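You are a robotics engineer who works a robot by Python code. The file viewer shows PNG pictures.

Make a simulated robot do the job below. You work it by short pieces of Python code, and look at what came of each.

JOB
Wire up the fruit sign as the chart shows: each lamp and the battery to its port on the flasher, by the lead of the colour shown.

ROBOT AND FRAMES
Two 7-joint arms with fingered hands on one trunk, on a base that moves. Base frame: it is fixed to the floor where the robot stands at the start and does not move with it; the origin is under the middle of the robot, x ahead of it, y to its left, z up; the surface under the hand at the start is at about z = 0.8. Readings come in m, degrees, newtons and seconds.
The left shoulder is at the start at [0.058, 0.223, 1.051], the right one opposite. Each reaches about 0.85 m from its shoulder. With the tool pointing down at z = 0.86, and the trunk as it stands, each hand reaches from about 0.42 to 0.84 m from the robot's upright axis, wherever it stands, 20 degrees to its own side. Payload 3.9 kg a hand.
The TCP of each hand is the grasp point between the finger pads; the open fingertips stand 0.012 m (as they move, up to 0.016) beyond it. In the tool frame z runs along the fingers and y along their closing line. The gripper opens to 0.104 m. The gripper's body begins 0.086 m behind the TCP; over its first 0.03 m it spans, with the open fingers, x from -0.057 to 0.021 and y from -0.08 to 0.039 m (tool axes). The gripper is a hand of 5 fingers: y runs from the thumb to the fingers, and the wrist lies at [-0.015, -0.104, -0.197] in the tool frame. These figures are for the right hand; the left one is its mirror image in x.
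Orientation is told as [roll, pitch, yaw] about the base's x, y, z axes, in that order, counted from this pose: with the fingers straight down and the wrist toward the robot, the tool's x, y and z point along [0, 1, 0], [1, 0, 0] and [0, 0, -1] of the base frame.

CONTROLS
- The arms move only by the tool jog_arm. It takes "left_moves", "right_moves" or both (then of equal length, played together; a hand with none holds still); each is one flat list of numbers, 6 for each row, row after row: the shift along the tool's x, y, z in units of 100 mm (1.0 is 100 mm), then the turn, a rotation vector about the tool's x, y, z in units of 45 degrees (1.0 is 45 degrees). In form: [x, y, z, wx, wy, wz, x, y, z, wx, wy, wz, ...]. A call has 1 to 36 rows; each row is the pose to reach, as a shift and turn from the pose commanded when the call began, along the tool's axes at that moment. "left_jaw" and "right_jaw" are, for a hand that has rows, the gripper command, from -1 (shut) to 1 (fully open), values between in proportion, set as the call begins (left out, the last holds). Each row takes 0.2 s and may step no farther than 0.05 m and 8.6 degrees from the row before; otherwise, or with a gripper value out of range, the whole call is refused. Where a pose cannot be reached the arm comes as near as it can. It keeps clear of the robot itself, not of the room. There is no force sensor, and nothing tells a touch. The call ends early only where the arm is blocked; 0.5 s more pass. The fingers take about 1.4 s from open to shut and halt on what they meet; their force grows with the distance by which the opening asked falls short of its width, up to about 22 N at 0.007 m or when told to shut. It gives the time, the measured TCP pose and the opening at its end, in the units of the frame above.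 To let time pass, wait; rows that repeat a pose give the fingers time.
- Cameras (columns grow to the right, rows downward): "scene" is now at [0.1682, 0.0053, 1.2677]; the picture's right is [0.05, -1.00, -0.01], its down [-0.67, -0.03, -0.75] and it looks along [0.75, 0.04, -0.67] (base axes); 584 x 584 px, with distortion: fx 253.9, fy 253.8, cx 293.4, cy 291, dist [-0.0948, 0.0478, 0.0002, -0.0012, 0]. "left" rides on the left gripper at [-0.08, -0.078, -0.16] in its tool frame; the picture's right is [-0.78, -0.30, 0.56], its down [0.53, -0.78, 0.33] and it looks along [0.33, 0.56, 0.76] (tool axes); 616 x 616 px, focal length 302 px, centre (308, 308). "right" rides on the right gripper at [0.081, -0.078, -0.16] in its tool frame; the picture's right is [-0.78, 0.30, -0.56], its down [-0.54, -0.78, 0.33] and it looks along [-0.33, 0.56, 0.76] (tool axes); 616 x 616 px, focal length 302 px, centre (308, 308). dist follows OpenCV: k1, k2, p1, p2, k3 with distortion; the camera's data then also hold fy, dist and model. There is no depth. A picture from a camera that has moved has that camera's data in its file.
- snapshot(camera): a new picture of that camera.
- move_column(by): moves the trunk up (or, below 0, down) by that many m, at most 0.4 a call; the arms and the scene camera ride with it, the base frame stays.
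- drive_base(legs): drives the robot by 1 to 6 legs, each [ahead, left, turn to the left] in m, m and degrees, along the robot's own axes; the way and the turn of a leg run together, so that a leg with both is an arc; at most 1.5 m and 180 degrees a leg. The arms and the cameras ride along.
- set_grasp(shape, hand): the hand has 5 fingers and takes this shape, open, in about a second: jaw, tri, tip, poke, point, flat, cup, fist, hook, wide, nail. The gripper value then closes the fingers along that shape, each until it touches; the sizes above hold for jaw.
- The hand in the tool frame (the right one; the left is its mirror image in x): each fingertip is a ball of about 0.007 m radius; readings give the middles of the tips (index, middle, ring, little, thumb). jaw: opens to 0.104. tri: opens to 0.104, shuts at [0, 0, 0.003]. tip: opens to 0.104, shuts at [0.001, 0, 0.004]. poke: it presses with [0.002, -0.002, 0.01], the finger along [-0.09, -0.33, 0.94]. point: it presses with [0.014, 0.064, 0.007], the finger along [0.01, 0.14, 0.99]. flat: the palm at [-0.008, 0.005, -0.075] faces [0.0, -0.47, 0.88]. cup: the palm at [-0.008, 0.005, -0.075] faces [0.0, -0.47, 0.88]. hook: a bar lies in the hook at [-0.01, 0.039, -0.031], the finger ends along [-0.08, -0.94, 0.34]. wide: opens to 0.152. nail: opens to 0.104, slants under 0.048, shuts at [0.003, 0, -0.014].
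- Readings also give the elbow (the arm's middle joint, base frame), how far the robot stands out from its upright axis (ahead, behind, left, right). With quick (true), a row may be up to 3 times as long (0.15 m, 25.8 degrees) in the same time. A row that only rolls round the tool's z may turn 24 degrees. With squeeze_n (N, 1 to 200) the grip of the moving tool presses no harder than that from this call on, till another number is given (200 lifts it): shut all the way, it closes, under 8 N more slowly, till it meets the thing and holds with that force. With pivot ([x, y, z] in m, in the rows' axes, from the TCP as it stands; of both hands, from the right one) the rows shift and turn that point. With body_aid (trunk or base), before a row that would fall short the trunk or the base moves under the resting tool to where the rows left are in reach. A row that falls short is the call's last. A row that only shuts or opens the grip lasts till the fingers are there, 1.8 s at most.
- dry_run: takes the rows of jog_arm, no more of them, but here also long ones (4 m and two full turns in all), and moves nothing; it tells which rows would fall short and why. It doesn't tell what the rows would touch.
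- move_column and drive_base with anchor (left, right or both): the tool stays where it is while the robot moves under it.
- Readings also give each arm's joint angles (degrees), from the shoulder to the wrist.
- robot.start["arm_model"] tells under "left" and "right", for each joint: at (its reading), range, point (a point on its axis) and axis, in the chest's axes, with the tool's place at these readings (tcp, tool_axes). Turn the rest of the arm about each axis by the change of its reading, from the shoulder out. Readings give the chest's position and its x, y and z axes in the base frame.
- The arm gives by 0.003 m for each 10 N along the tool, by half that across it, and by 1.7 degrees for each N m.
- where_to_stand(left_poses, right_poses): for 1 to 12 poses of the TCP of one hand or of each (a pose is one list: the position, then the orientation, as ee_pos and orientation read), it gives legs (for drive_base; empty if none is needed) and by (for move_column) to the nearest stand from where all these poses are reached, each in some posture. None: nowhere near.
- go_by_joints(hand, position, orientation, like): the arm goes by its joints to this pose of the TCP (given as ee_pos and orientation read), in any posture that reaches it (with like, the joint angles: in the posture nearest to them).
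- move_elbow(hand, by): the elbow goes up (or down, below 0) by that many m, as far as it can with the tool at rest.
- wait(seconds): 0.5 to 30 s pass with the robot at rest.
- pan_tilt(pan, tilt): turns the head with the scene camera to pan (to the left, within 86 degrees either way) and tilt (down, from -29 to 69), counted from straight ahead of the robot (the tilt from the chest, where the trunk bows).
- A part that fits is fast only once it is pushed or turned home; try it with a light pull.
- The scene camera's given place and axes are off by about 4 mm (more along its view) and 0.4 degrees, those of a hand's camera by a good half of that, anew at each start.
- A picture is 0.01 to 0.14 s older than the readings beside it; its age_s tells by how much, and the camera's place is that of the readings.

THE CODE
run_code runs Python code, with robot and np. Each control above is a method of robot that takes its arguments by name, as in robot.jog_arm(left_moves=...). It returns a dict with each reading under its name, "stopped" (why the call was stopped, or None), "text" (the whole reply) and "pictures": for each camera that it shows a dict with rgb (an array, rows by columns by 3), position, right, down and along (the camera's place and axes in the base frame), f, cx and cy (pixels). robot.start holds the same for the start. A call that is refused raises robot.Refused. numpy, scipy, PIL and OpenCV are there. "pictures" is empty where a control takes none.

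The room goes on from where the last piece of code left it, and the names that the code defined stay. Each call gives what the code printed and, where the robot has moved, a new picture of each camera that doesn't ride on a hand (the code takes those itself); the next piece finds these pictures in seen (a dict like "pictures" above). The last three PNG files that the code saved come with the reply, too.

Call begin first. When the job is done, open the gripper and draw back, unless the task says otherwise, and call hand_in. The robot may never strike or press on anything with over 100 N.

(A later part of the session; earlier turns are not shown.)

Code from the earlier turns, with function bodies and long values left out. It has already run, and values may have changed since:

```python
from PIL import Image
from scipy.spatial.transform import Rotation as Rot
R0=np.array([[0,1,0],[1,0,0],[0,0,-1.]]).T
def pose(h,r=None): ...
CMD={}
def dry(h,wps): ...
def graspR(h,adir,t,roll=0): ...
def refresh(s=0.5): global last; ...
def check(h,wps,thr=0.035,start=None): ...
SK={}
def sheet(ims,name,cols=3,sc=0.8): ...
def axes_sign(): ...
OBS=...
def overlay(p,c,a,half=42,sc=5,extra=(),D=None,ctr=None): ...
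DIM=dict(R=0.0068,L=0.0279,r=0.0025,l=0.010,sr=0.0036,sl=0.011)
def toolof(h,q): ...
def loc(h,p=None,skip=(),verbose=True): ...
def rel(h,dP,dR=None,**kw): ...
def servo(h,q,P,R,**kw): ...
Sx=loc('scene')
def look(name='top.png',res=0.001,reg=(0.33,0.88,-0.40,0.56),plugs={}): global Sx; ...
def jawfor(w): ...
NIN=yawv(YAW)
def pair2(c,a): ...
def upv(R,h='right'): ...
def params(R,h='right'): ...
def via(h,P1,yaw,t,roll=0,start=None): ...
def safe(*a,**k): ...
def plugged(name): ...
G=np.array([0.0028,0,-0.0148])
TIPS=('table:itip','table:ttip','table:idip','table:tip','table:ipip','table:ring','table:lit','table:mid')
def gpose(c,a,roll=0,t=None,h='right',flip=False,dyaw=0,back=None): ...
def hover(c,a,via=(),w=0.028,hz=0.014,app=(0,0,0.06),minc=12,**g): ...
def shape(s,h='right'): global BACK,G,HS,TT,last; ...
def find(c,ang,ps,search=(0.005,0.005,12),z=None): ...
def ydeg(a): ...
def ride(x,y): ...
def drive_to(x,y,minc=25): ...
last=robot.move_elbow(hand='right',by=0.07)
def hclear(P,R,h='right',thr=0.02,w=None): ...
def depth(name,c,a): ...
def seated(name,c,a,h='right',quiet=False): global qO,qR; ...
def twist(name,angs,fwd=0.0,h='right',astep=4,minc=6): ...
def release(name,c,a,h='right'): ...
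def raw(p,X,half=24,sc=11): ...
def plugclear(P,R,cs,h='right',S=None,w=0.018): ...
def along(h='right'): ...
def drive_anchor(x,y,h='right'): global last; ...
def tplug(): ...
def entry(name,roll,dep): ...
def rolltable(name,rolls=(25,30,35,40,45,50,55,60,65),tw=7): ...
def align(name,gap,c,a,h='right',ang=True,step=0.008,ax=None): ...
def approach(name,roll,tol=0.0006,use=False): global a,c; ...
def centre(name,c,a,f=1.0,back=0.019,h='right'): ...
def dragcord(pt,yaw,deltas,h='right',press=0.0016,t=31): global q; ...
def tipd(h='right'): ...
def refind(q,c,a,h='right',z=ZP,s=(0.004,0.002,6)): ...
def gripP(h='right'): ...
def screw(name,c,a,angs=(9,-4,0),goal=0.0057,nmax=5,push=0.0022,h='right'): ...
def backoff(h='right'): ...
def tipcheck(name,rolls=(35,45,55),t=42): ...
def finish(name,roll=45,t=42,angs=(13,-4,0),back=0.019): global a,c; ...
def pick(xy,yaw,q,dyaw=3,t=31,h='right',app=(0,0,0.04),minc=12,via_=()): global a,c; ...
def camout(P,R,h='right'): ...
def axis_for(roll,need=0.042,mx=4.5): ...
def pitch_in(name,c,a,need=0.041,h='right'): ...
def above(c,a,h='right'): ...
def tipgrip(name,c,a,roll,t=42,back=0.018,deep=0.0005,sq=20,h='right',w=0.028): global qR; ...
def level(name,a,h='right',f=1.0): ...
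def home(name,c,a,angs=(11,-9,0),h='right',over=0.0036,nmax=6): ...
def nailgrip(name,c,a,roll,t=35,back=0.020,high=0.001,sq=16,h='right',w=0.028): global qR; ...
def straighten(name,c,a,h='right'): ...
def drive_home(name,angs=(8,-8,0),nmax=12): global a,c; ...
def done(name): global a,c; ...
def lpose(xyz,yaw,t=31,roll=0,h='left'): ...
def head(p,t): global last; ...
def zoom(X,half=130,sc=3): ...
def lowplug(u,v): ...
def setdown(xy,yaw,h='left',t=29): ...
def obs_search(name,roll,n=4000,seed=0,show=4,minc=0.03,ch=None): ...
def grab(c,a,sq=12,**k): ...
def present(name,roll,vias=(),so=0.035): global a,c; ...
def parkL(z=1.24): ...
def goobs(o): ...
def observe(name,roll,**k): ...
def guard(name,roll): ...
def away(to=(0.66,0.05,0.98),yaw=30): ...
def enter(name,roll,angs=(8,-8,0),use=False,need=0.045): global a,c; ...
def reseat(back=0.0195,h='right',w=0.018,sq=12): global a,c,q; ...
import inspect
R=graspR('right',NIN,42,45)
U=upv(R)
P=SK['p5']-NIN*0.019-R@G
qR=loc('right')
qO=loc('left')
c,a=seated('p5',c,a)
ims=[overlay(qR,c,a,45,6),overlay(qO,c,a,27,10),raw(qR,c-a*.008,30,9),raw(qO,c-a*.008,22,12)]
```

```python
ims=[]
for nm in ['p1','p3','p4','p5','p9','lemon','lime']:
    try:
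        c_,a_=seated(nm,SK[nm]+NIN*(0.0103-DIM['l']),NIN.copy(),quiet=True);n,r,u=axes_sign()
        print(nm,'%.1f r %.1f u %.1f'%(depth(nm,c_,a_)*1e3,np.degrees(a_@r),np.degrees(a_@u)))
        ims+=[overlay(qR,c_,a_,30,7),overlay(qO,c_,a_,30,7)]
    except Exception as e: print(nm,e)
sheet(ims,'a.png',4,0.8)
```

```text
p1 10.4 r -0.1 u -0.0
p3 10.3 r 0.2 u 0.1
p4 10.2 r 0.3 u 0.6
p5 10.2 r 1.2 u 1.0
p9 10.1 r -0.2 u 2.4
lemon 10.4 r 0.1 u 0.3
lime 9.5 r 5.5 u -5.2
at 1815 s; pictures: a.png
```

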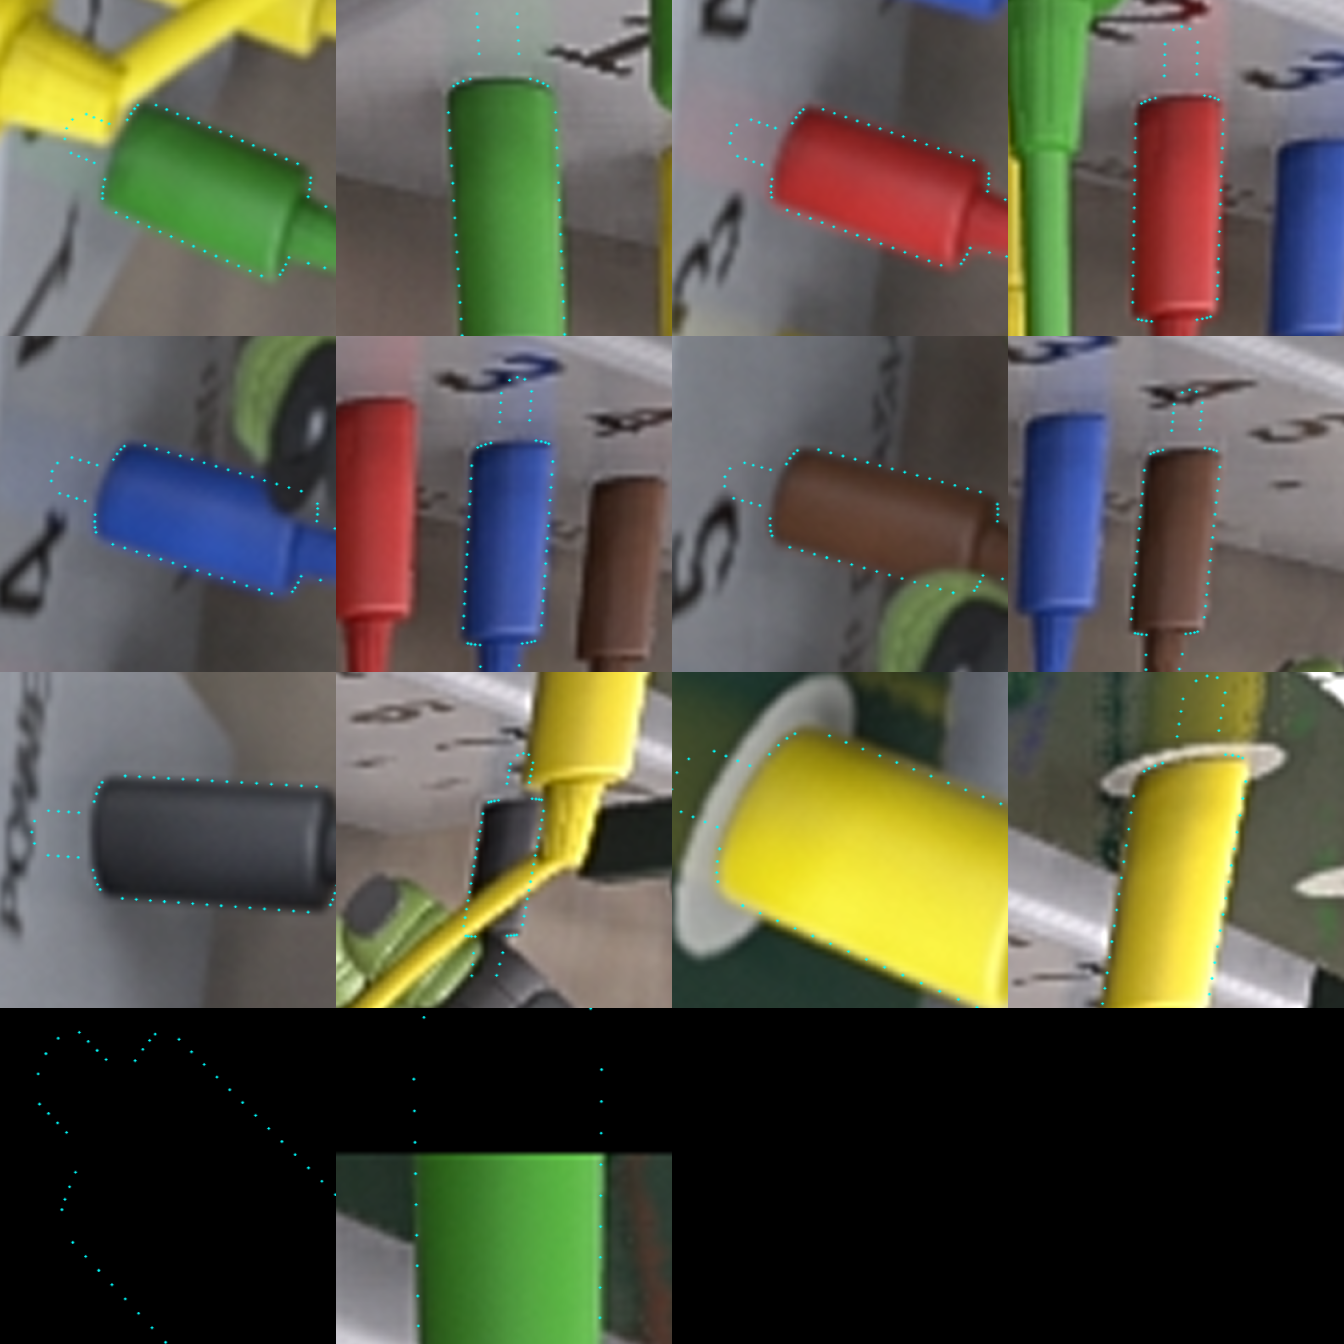

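```python
keep5=OBS.pop('in_p5')
c,a=seated('p5',SK['p5']+NIN*(0.0102-DIM['l']),NIN.copy())
c,a=tipgrip('p5',c,a,45,t=42,back=0.019,deep=0.0004)
ims=pair2(c,a);sheet(ims,'a.png',2,0.8)
```

```text
depth 10.2 axis r 1.2 u 1.0 [(38, 38), (50, 42)] grip back 37.6 above 34.9 tips 43.4 splay 0.2 open 26.1 cmd-actual mm: fwd -0.9 up 1.3 side 2.1 
  clearance {'table:ipip': 32, 'sign:tip': 27, 'flasher:itip': 11, 'in_p4:ttip': 26}
  regrip err [ 0.1  0.  -0.8] U -0.6
   depth 10.0 axis r -0.7 u 2.8 [(35, 34), (36, 31)] grip back 19.5 above 1.0 tips 23.2 splay 1.9 open 12.4 cmd-actual mm: fwd 0.1 up -1.1 side -0.3
at 1820 s; pictures: scene, a.png
```

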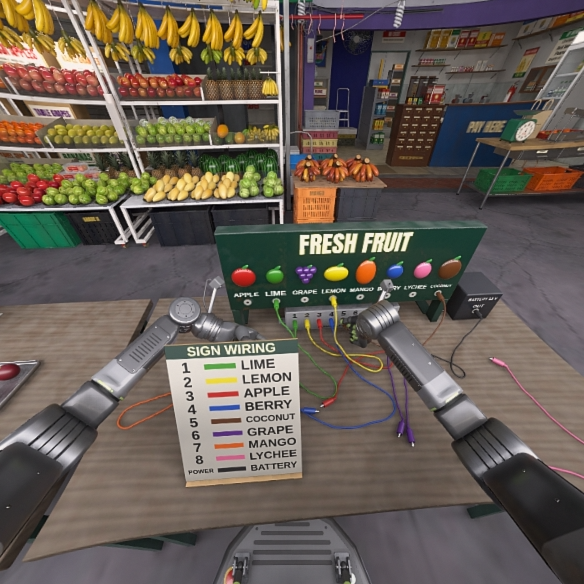

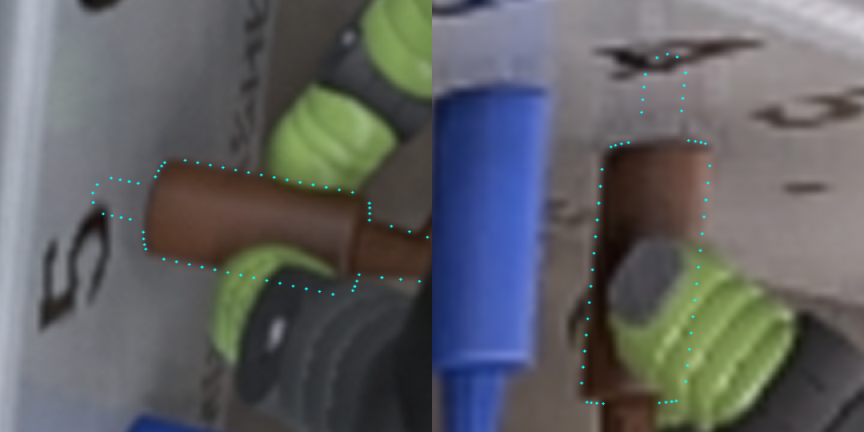

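```python
c,a=straighten('p5',c,a)
c,a=seated('p5',c,a)
c,a=home('p5',c,a,angs=(8,-4,0))
c,a=release('p5',c,a)
ims=[overlay(qR,c,a,45,6),overlay(qO,c,a,27,10),raw(qR,c-a*.008,30,9),raw(qO,c-a*.008,22,12)];sheet(ims,'a.png',2,0.7)
```

```text
depth 10.0 axis r -0.7 u 2.8 [(33, 32), (36, 32)] grip back 19.6 above 1.0 tips 23.2 splay 1.9 open 12.4 cmd-actual mm: fwd 0.1 up -1.1 side -0.3 
   depth 10.0 axis r 1.2 u 4.6 [(31, 28), (32, 29)] grip back 18.6 above 1.2 tips 21.3 splay 2.7 open 9.1 cmd-actual mm: fwd 3.2 up -1.3 side -0.5 
   depth 9.9 axis r 0.6 u 2.8 [(31, 30), (50, 42)] grip back 18.2 above 15.4 tips 43.0 splay -0.1 open 27.1 cmd-actual mm: fwd -1.2 up 0.5 side -0.3
at 1826 s; pictures: scene, a.png
```

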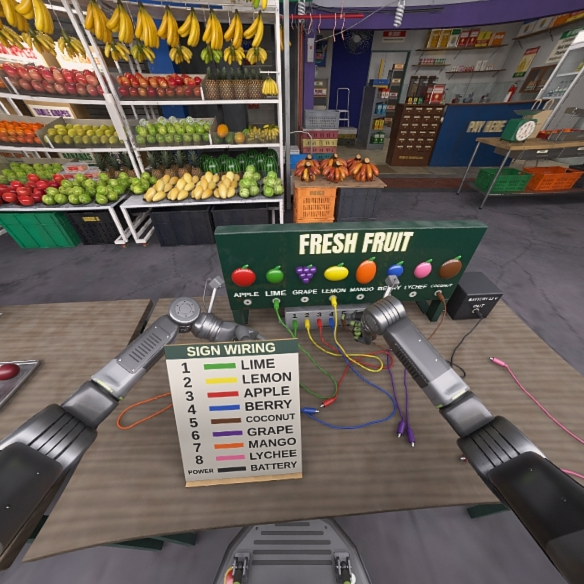

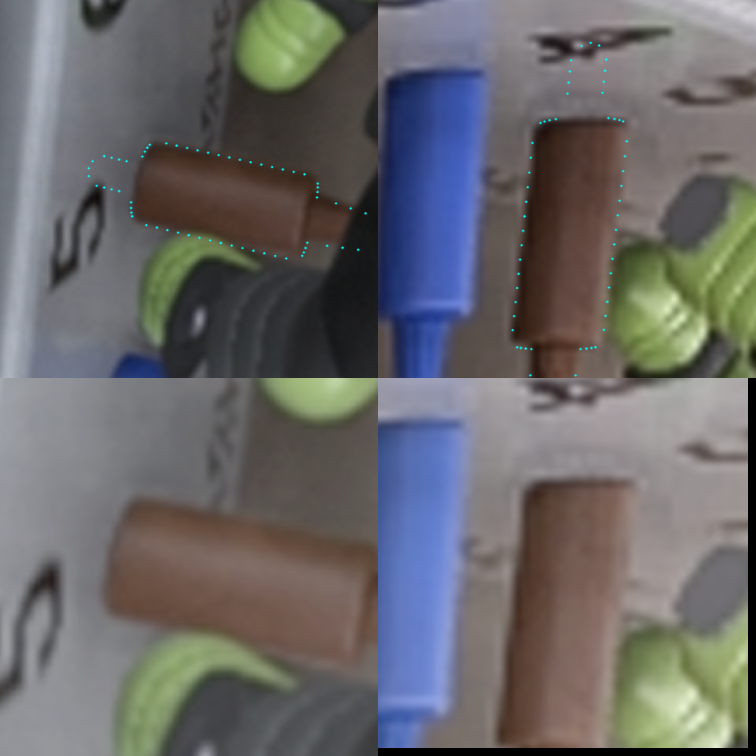

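```python
c,a=tipgrip('p5',c,a,45,t=42,back=0.019,deep=0.0006)
ims=pair2(c,a);sheet(ims,'a.png',2,0.8)
```

```text
  clearance {'table:ipip': 32, 'sign:tip': 28, 'flasher:itip': 11, 'in_p4:ttip': 26}
  regrip err [-0.4 -0.3  0.3] U 0.4
   depth 9.9 axis r -2.6 u 3.9 [(30, 30), (31, 29)] grip back 18.3 above 2.1 tips 20.0 splay 6.9 open 17.1 cmd-actual mm: fwd 0.4 up -0.4 side -0.1
at 1831 s; pictures: scene, a.png
```

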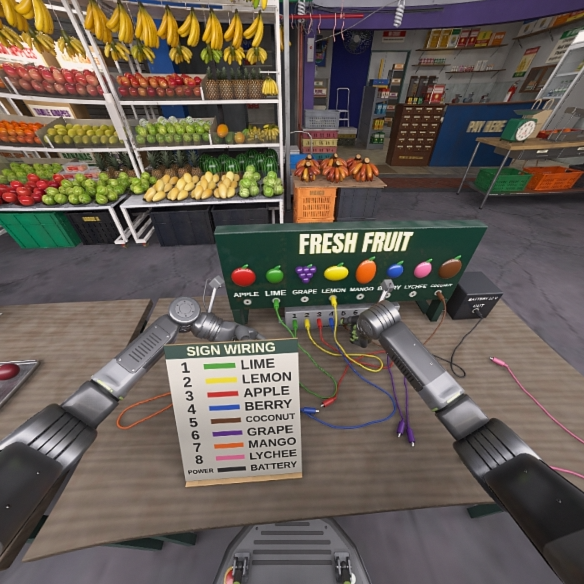

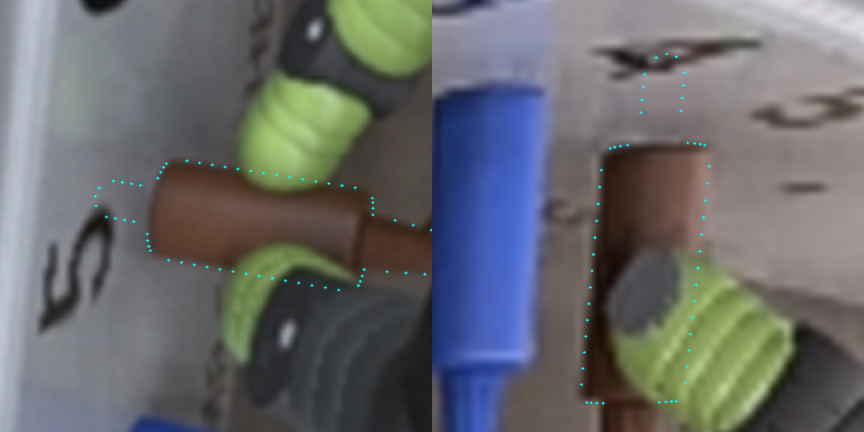

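```python
rel('right',[0,0,0],jaw=jawfor(0.026),quiet=True);refresh(.5)
c,a=seated('p5',c,a)
U=upv(CMD['right'][1])
gp,P,R=gripP();print('above open',above(c,a))
rel('right',-U*0.0022,step=0.002,jaw=jawfor(0.020),quiet=True);refresh(.5)
c,a=seated('p5',c,a)
ims=pair2(c,a)
rel('right',[0,0,0],jaw=-1,squeeze_n=18,quiet=True);refresh(0.5)
c,a=seated('p5',c,a)
sheet(ims+pair2(c,a),'a.png',2,0.8)
```

```text
depth 9.7 axis r 2.7 u 2.8 [(46, 45), (36, 36)] grip back 19.5 above 0.0 tips 42.4 splay 0.0 open 27.8 cmd-actual mm: fwd -0.1 up 0.1 side 0.5 
above open 1.754995223623322e-05
   depth 9.7 axis r 2.6 u 2.7 [(45, 42), (35, 33)] grip back 19.4 above -1.4 tips 35.9 splay -0.6 open 21.2 cmd-actual mm: fwd -0.1 up -0.4 side 0.4 
   depth 9.8 axis r 1.2 u 0.8 [(37, 34), (29, 27)] grip back 19.2 above -2.7 tips 22.6 splay 0.8 open 4.0 cmd-actual mm: fwd 0.1 up -0.3 side 0.1
at 1837 s; pictures: scene, a.png
```

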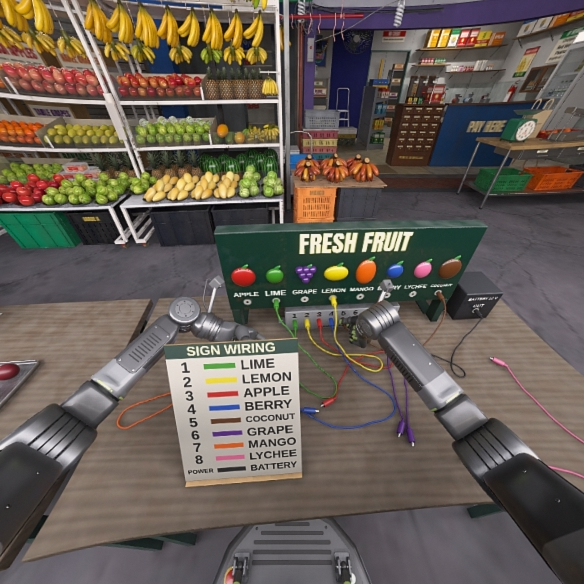

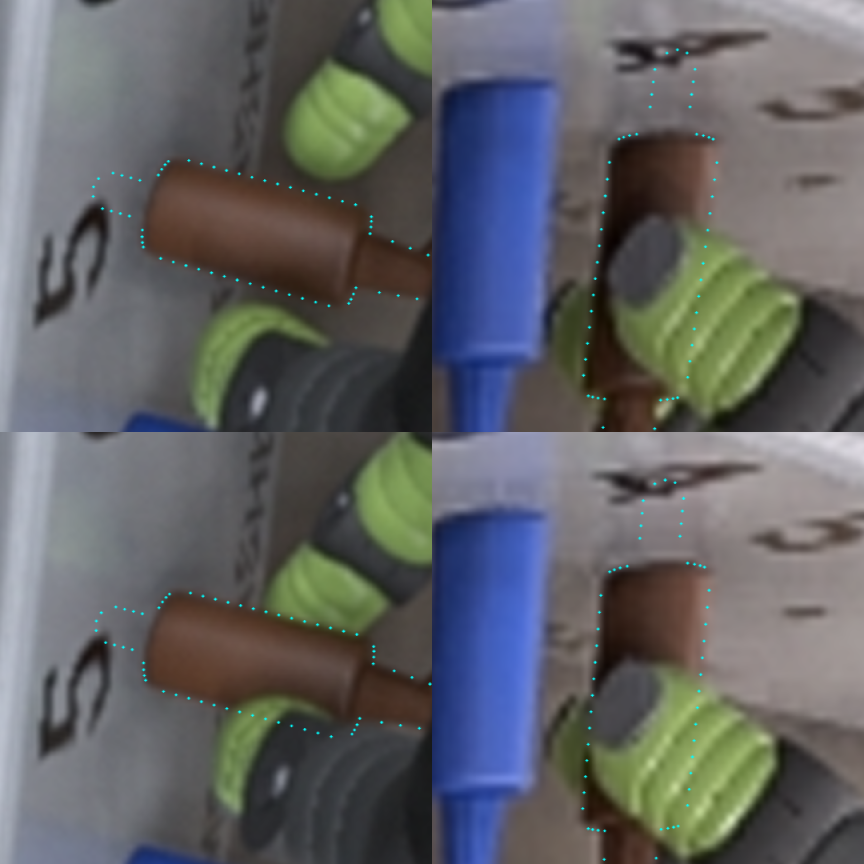

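```python
cur=(CMD['right'][0]-toolof('right',qR)[0])@NIN
twist('p5',[7,-4,0],0.0036-cur);refresh(.5)
c,a=seated('p5',c,a)
sheet(pair2(c,a),'a.png',2,0.8)
```

```text
depth 10.2 axis r 0.5 u 2.2 [(36, 35), (29, 27)] grip back 18.5 above -2.9 tips 23.4 splay 2.1 open 4.0 cmd-actual mm: fwd 2.1 up -0.7 side -0.2
at 1839 s; pictures: scene, a.png
```

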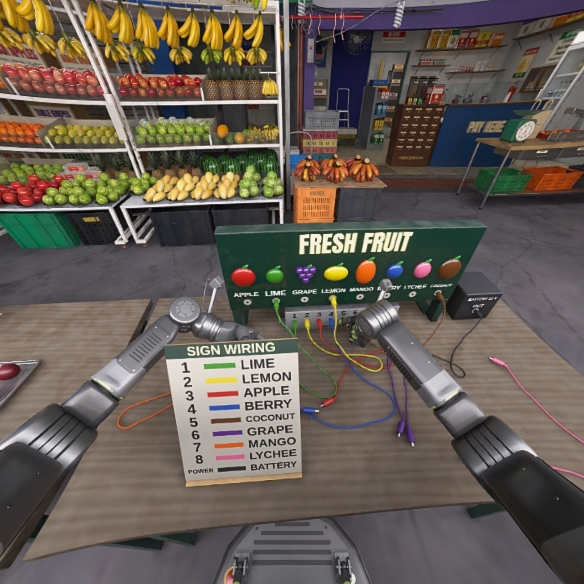

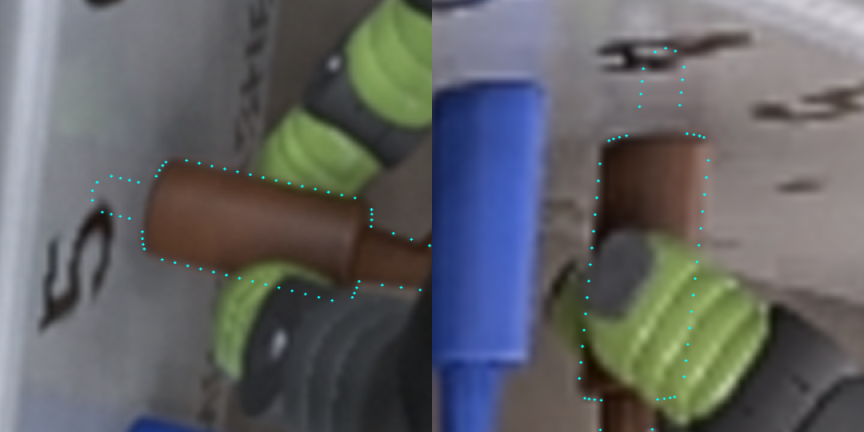

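```python
rel('right',np.array([0,0,0.0012])+NIN*0.0008,step=0.001,quiet=True);refresh(.5)
c,a=seated('p5',c,a)
n,r,u=axes_sign()
if a@u>0.017:
    rel('right',np.array([0,0,0.0008]),step=0.001,quiet=True);refresh(.5);c,a=seated('p5',c,a)
c,a=release('p5',c,a)
ims=[overlay(qR,c,a,45,6),overlay(qO,c,a,27,10),raw(qR,c-a*.008,30,9),raw(qO,c-a*.008,22,12)];sheet(ims,'a.png',2,0.7)
```

```text
depth 10.2 axis r 0.5 u 1.9 [(37, 35), (28, 26)] grip back 18.5 above -2.9 tips 23.4 splay 2.1 open 4.0 cmd-actual mm: fwd 2.9 up 0.2 side -1.0 
   depth 10.3 axis r 0.2 u 1.6 [(37, 36), (30, 28)] grip back 18.5 above -2.7 tips 23.4 splay 2.1 open 4.1 cmd-actual mm: fwd 2.9 up 0.5 side -1.4 
   depth 10.3 axis r 0.9 u -1.0 [(31, 30), (50, 45)] grip back 19.6 above 14.3 tips 41.8 splay 0.6 open 29.7 cmd-actual mm: fwd -0.7 up -1.2 side 1.1
at 1845 s; pictures: scene, a.png
```

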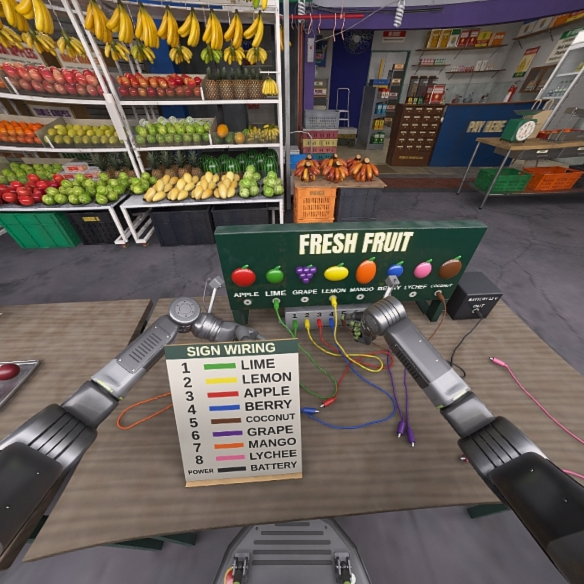

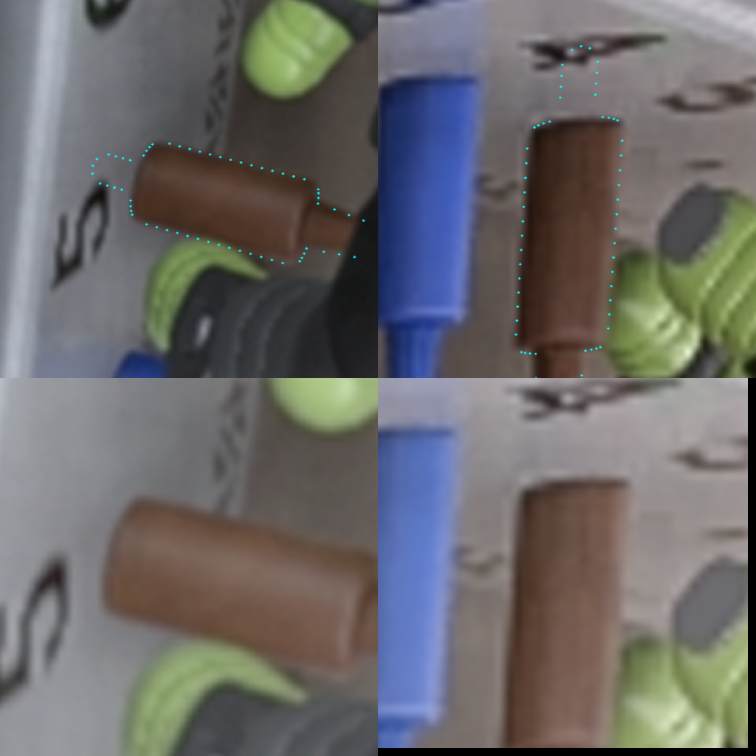

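```python
OBS['in_p5']=keep5
backoff()
R=graspR('right',NIN,42,45);U=upv(R)
P=SK['p9']-NIN*0.019-R@G
print(hclear(P+U*0.035-NIN*0.02,R),hclear(P,R,w=0.012))
safe('right',[(P+U*0.075-NIN*0.05,R),(P+U*0.04-NIN*0.02,R)],jaw=jawfor(0.028),step=0.015,minc=6,allow=TIPS)
refresh(.5)
c=SK['p9']+NIN*(0.0103-DIM['l']);a=NIN.copy()
c,a=seated('p9',c,a)
Image.fromarray(np.hstack([qR['rgb'],qO['rgb']])).save('b.png')
ims=[overlay(qR,c,a,45,6),overlay(qO,c,a,27,10),raw(qR,c-a*.008,30,9),raw(qO,c-a*.008,22,12)];sheet(ims,'a.png',2,0.7)
```

```text
{} {'flasher:itip': 11, 'flasher:ttip': 12, 'in_p9:ttip': -4, 'in_p9:itip': -4}
  clearance {'flasher:ttip': 32, 'in_p9:itip': 29}
right at [0.781  0.0207 0.8767] err mm [1.9 0.7 0.8] deg 0.1 open 0.0296 q [33.1, 39.0, -23.1, 81.3, 40.3, -68.3, 126.8]
   depth 10.0 axis r 0.7 u 2.3 [(37, 35), (44, 35)] grip back 36.8 above 41.3 tips 42.4 splay 0.7 open 29.6 cmd-actual mm: fwd -1.0 up -0.8 side 1.2
at 1851 s; pictures: scene, b.png, a.png
```

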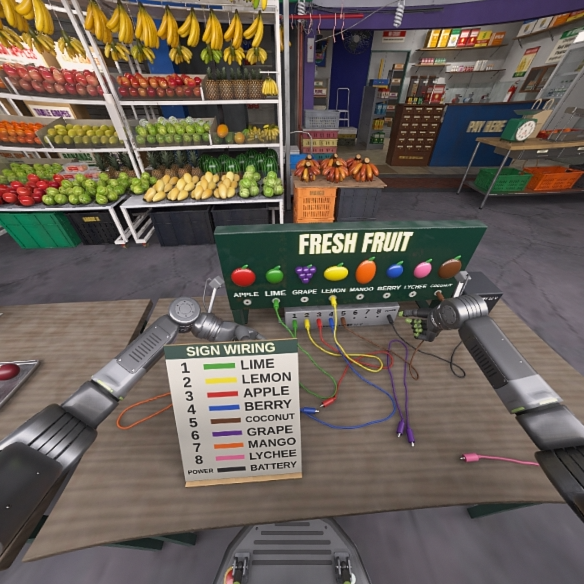

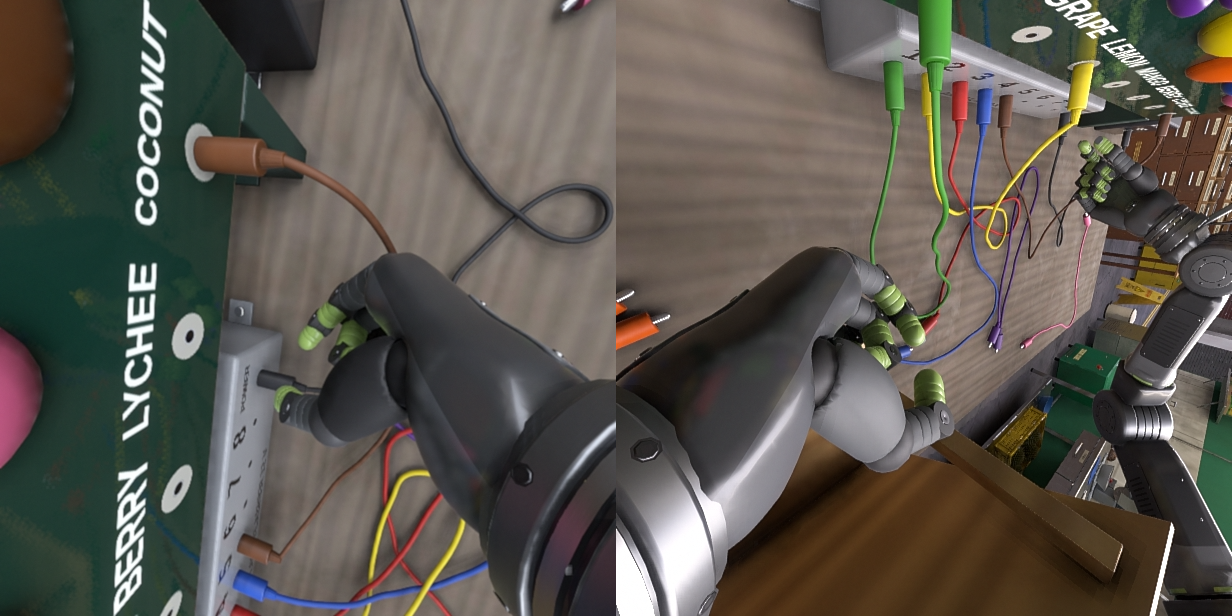

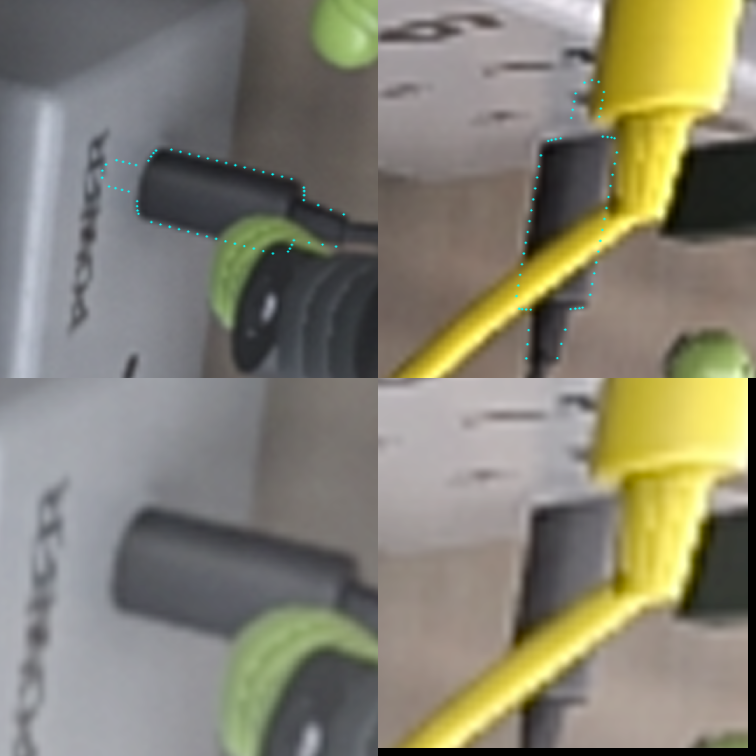

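```python
keep9=OBS.pop('in_p9')
c,a=tipgrip('p9',c,a,45,t=42,back=0.019,deep=0.0009)
ims=pair2(c,a);sheet(ims,'a.png',2,0.8)
```

```text
clearance {'table:ipip': 32, 'sign:tip': 28, 'flasher:itip': 11}
  regrip err [ 0.7 -0.1 -0.7] U -0.3
   depth 10.1 axis r -0.0 u -3.9 [(37, 34), (29, 20)] grip back 19.2 above -2.2 tips 22.5 splay 0.8 open 8.1 cmd-actual mm: fwd 0.5 up -0.1 side -0.3
at 1857 s; pictures: scene, a.png
```

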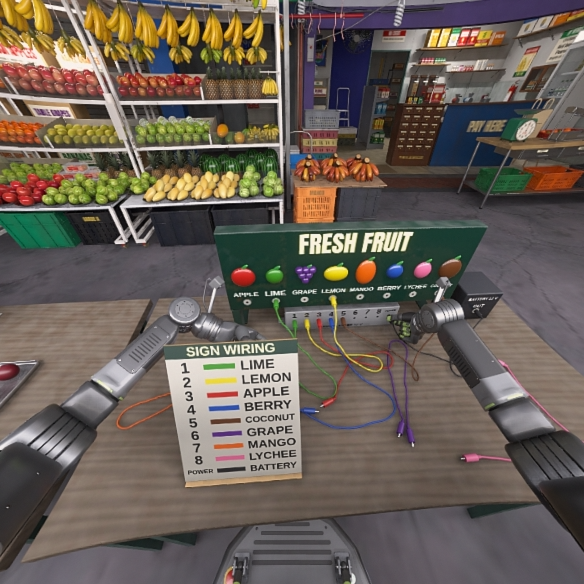

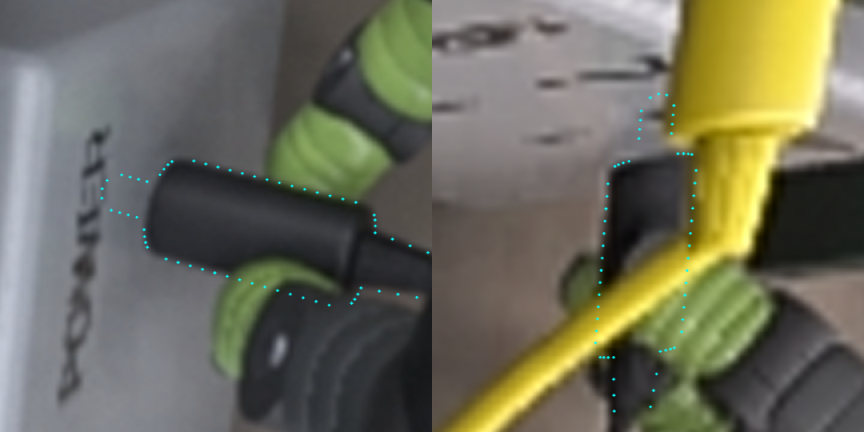

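```python
cur=(CMD['right'][0]-toolof('right',qR)[0])@NIN
twist('p9',[7,-4,0],0.0038-cur);refresh(.5)
c,a=seated('p9',c,a)
sheet(pair2(c,a),'a.png',2,0.8)
```

```text
depth 10.2 axis r 1.6 u 1.1 [(36, 33), (31, 23)] grip back 18.4 above -2.3 tips 21.9 splay 2.5 open 5.2 cmd-actual mm: fwd 3.1 up 0.0 side -0.6
at 1860 s; pictures: scene, a.png
```

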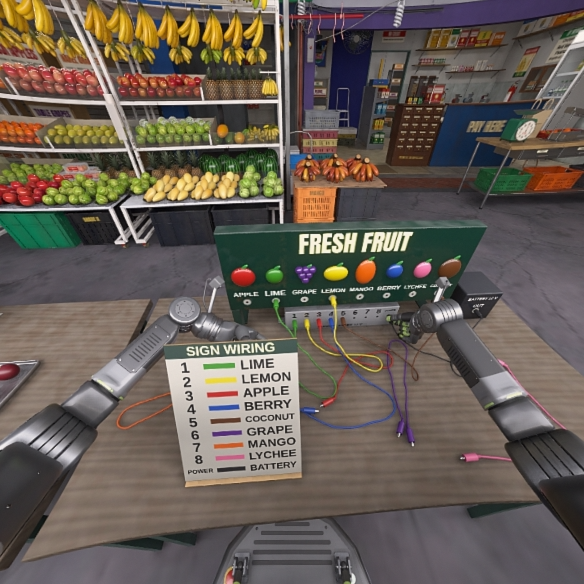

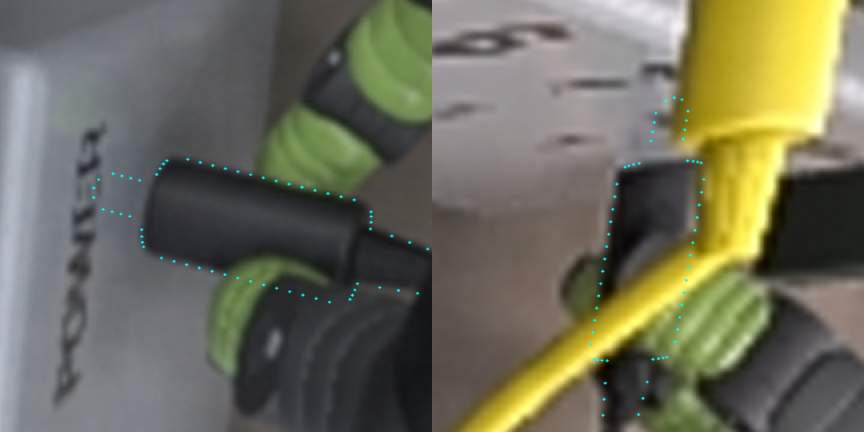

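```python
c,a=release('p9',c,a)
ims=[overlay(qR,c,a,45,6),overlay(qO,c,a,27,10),raw(qR,c-a*.008,30,9),raw(qO,c-a*.008,22,12)];sheet(ims,'a.png',2,0.7)
```

```text
depth 10.2 axis r 1.9 u 1.3 [(33, 33), (46, 33)] grip back 20.6 above 14.0 tips 42.5 splay -0.9 open 28.0 cmd-actual mm: fwd 1.1 up 0.7 side 0.4
at 1864 s; pictures: scene, a.png
```

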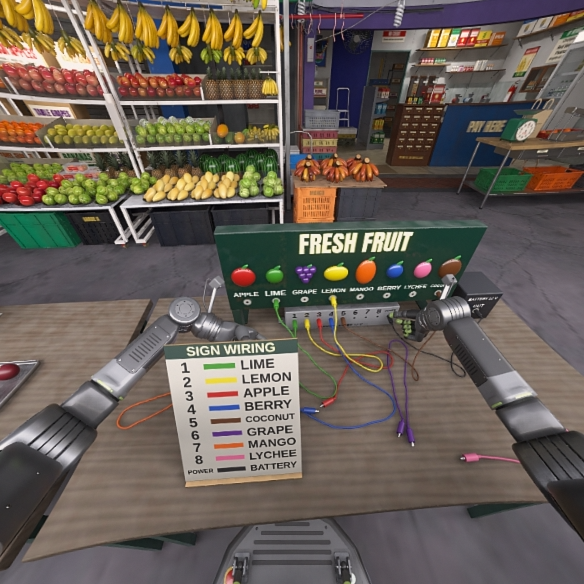

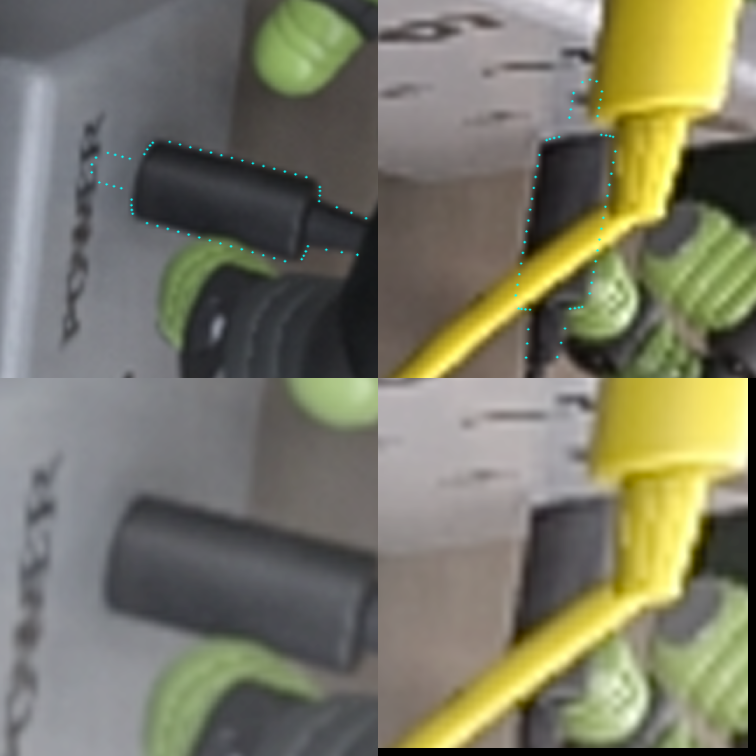

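```python
OBS['in_p9']=keep9
backoff()
safe('right',via('right',(0.64,0.0,1.0),40,31,0),step=0.02,minc=8)
shape('nail');BACK=0.0205
rel('right',[0,0,0],jaw=jawfor(0.028),quiet=True)
parkL()
safe('right',via('right',(0.55,-0.12,1.05),60,31,0),step=0.025,minc=15)
look(res=0.0006,reg=(0.36,0.86,-0.15,0.45))
```

```text
right at [ 0.6412 -0.0003  1.0035] err mm [ 1.2 -0.3  3.5] deg 0.5 open 0.028 q [22.4, 72.3, -23.2, 124.2, 37.2, -72.3, 103.3]
  clearance {'chart:fore': 28}
left at [0.6144 0.5169 1.2415] err mm [-0.2  0.9  1.5] deg 0.4 open 0.0161 q [76.0, 43.5, -36.3, 85.9, 112.9, -100.8, 87.6]
right at [ 0.5474 -0.1201  1.0498] err mm [-2.6 -0.1 -0.2] deg 0.1 open 0.0284 q [1.4, 133.0, -45.2, 115.4, 61.2, 12.0, 100.0]
at 1877 s; pictures: scene, top.png
```

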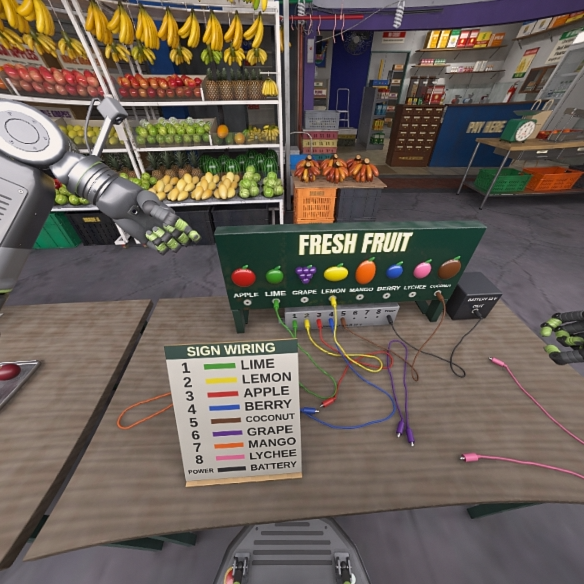

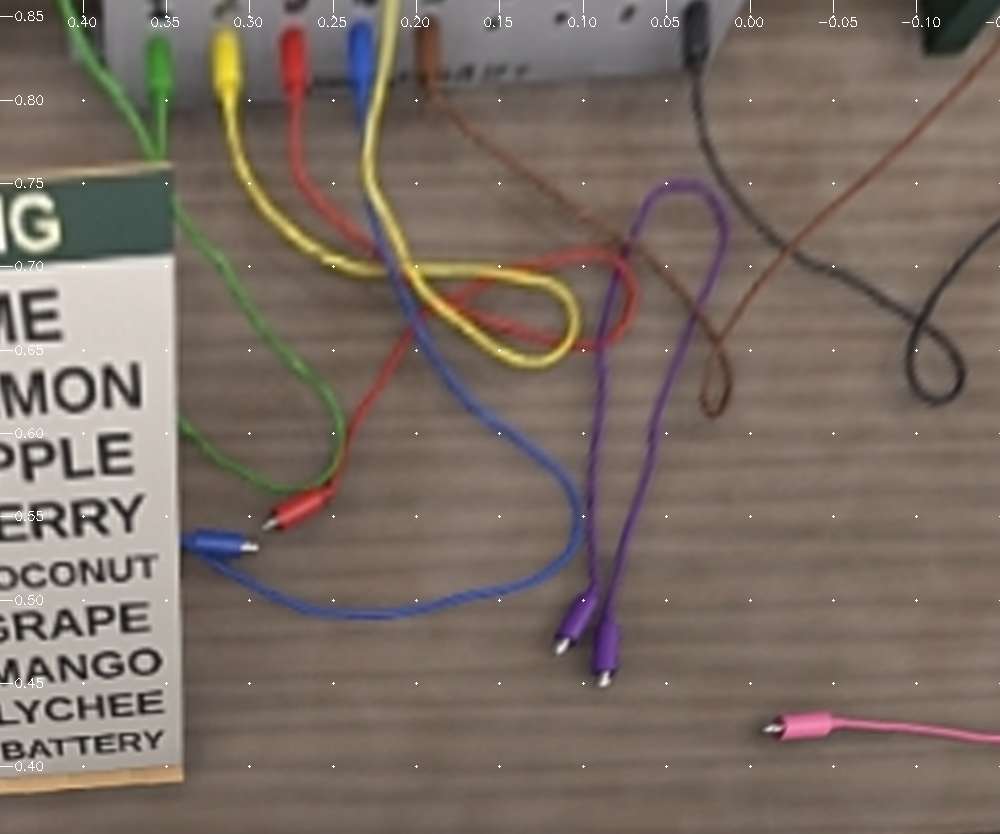

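```python
cR,aR=find((0.455,0.090),178,[Sx]);cL,aL=find((0.476,0.112),145,[Sx])
print(G)
```

```text
found [0.4562 0.0881 0.8078] yaw 174.7 [(50, 34)]
found [0.4757 0.1115 0.8078] yaw 151.3 [(48, 45)]
[ 0.0028  0.     -0.0148]
at 1877 s; pictures: none, as the robot has not moved
```

```python
for flip in (False,True):
    for back in (0.008,0.011,0.014):
        for dy in (-15,0,15):
            P,R=gpose(cR,aR,t=31,flip=flip,dyaw=dy,back=back)
            print(flip,back,dy,plugclear(P+[0,0,0.003],R,[(cL,aL)],w=0.020),plugclear(P+[0,0,0.003],R,[(cL,aL)],w=0.013))
print(last['robot x, y, heading'])
for flip in (False,True):
    P,R=gpose(cR,aR,t=31,flip=flip,back=0.011)
    e=Rot.from_matrix(R@R0.T).as_euler('xyz',degrees=True) if 'R0' in globals() else None
    print(flip,P,e)
    try: print(robot.where_to_stand(right_poses=[list(P)+list(e)])['text'])
    except Exception as ex: print(ex)
```

```text
False 0.008 -15 [('itip+', np.float64(-10.3))] [('mid', np.float64(-8.9))]
False 0.008 0 [('ring', np.float64(-11.9))] [('ring', np.float64(-11.9))]
False 0.008 15 [('mid', np.float64(-10.0))] [('mid', np.float64(-10.0))]
False 0.011 -15 [('itip+', np.float64(-11.1))] [('mid', np.float64(-9.5))]
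False 0.011 0 [('ring', np.float64(-10.2))] [('ring', np.float64(-10.2))]
False 0.011 15 [('mid', np.float64(-9.7))] [('mid', np.float64(-9.7))]
False 0.014 -15 [('itip+', np.float64(-11.1))] [('mid', np.float64(-9.9))]
False 0.014 0 [('itip+', np.float64(-10.1))] [('mid', np.float64(-9.9))]
False 0.014 15 [('mid', np.float64(-9.3))] [('mid', np.float64(-9.3))]
True 0.008 -15 [('ttip+', np.float64(-9.6))] [('ttip+', np.float64(-8.6))]
True 0.008 0 [('ttip+', np.float64(-3.7))] [('ttip+', np.float64(-3.0))]
True 0.008 15 [('ttip', np.float64(1.8))] [('ttip+', np.float64(2.3))]
True 0.011 -15 [('ttip+', np.float64(-11.1))] [('ttip+', np.float64(-10.1))]
True 0.011 0 [('ttip+', np.float64(-6.4))] [('ttip+', np.float64(-5.6))]
True 0.011 15 [('ttip', np.float64(-0.9))] [('ttip+', np.float64(-0.4))]
True 0.014 -15 [('ttip+', np.float64(-11.0))] [('ttip+', np.float64(-10.4))]
True 0.014 0 [('ttip+', np.float64(-8.8))] [('ttip+', np.float64(-8.0))]
True 0.014 15 [('ttip', np.float64(-3.5))] [('ttip+', np.float64(-2.8))]
[0.1746, 0.366, -0.1]
False [0.4619 0.0876 0.7937] [31.0008  0.     84.7123]
legs: []
by: 0.0
True [0.4723 0.0866 0.7937] [ 30.9992   0.     -95.2877]
legs: []
by: 0.0
at 1877 s; pictures: scene
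```

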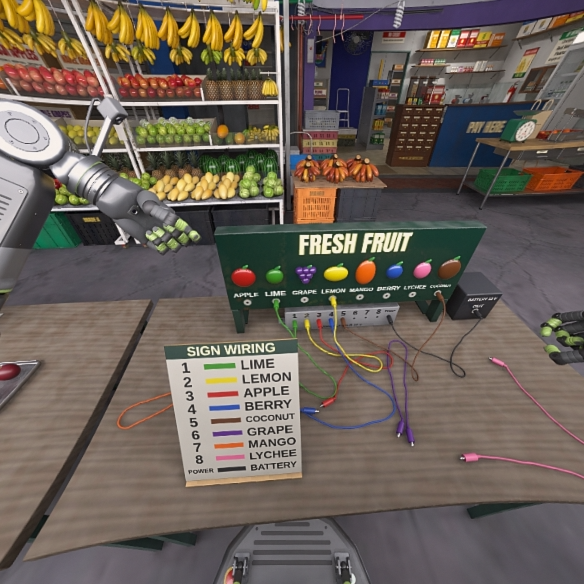

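```python
drive_to(0.05,0.27)
g=dict(t=31,flip=True,dyaw=20,back=0.009)
P,R=gpose(cR,aR,**g);print(params(R,'right'),plugclear(P+[0,0,0.003],R,[(cL,aL)],w=0.022))
w=via('right',P+[0,0,0.08],params(R,'right')[0],31,0)
print(check('right',w+[(P,R)]))
print(dry('right',w+[(P,R)])[:600])
```

```text
base [0.0493, 0.2657, 0.1] None {} {}
[14.7123 30.9992 -0.    ] [('ttip', np.float64(2.6))]
({'table:itip': -2, 'table:palm': 16}, np.float64(0.0002), array([  32.,   32.,  -72.,  109.,   -6., -104.,  149.]))
every row is in reach
right fingertips at the last pose, as now bent (base frame): [[0.472, 0.066, 0.807], [0.439, 0.084, 0.829], [0.421, 0.082, 0.828], [0.408, 0.08, 0.828], [0.46, 0.108, 0.808]]
at 1879 s; pictures: scene
```

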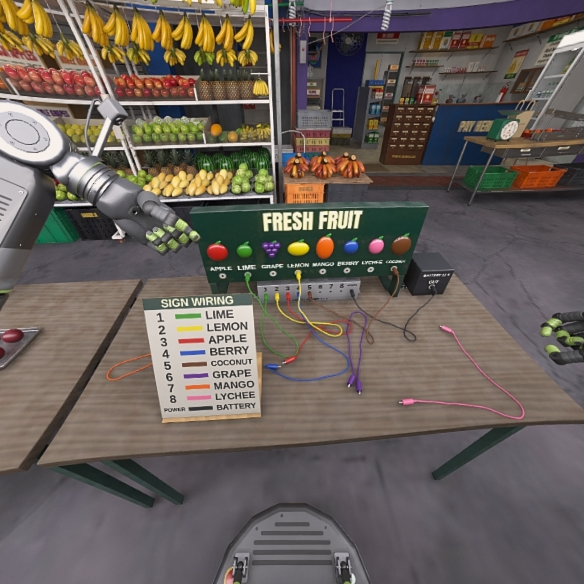

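```python
safe('right',via('right',P+[0,0,0.07],params(R,'right')[0],31,0),jaw=jawfor(0.022),step=0.025)
q=loc('right');cR,aR=find(cR,ydeg(aR),[q]);cL,aL=find(cL,ydeg(aL),[q])
hover(cR,aR,hz=0.02,w=0.022,app=(0,0,0.04),**g)
q=loc('right');cR,aR=find(cR,ydeg(aR),[q]);cL,aL=find(cL,ydeg(aL),[q])
P,R=gpose(cR,aR,**g);print(plugclear(P+[0,0,0.003],R,[(cL,aL)],w=0.022))
Image.fromarray(q['rgb']).save('b.png');sheet([overlay(q,cR,aR,60,5),overlay(q,cL,aL,60,5)],'a.png',2,0.8)
```

```text
right at [0.4718 0.0885 0.8636] err mm [ 1.6 -0.1 -0.1] deg 0.1 open 0.0232 q [36.1, 33.2, -68.1, 118.9, -1.4, -113.4, 144.9]
  loc right 1 of 1 [ 1.9 -0.5  0.3] [0.01 0.03 0.03]
found [0.4578 0.0917 0.8078] yaw 168.7 [(27, 18)]
found [0.4755 0.1112 0.8078] yaw 149.9 [(46, 44)]
  clearance {'table:itip': 18}
right at [0.4718 0.0907 0.8123] err mm [-0.  -0.  -1.4] deg 0.3 open 0.0232 q [31.9, 29.0, -68.6, 109.6, -5.5, -110.9, 150.1]
  loc right 0 of 0 [0. 0. 0.] [0. 0. 0.]
found [0.4562 0.0886 0.8078] yaw 177.1 [(43, 35)]
found [0.4756 0.1124 0.8078] yaw 149.8 [(48, 47)]
[('ttip', np.float64(3.3))]
at 1885 s; pictures: scene, b.png, a.png
```

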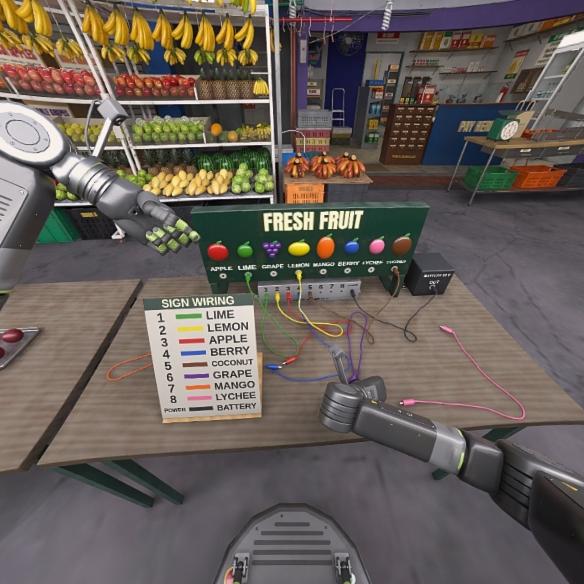

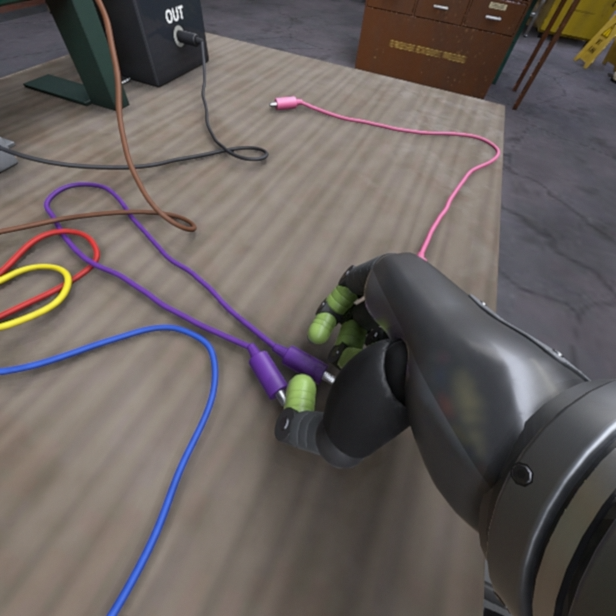

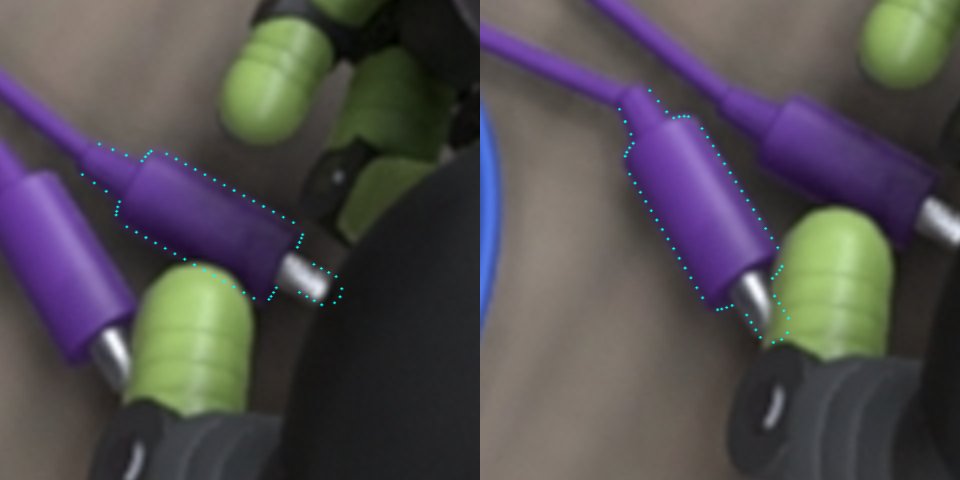

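```python
servo('right',q,P+[0,0,0.006],R,step=0.005,quiet=True,jaw=jawfor(0.020))
q=loc('right',verbose=False);servo('right',q,P+[0,0,0.0015],R,step=0.003,quiet=True)
q=loc('right',verbose=False);ims=[overlay(q,cR,aR,60,5)]
rel('right',[0,0,0],jaw=-1,squeeze_n=7,quiet=True);refresh(1.0);print(tipd())
q=loc('right',verbose=False);ims.append(overlay(q,cR,aR,60,5));sheet(ims,'a.png',2,0.8)
```

```text
tips 25.6 splay 0.8 open 9.1
at 1889 s; pictures: scene, a.png
```

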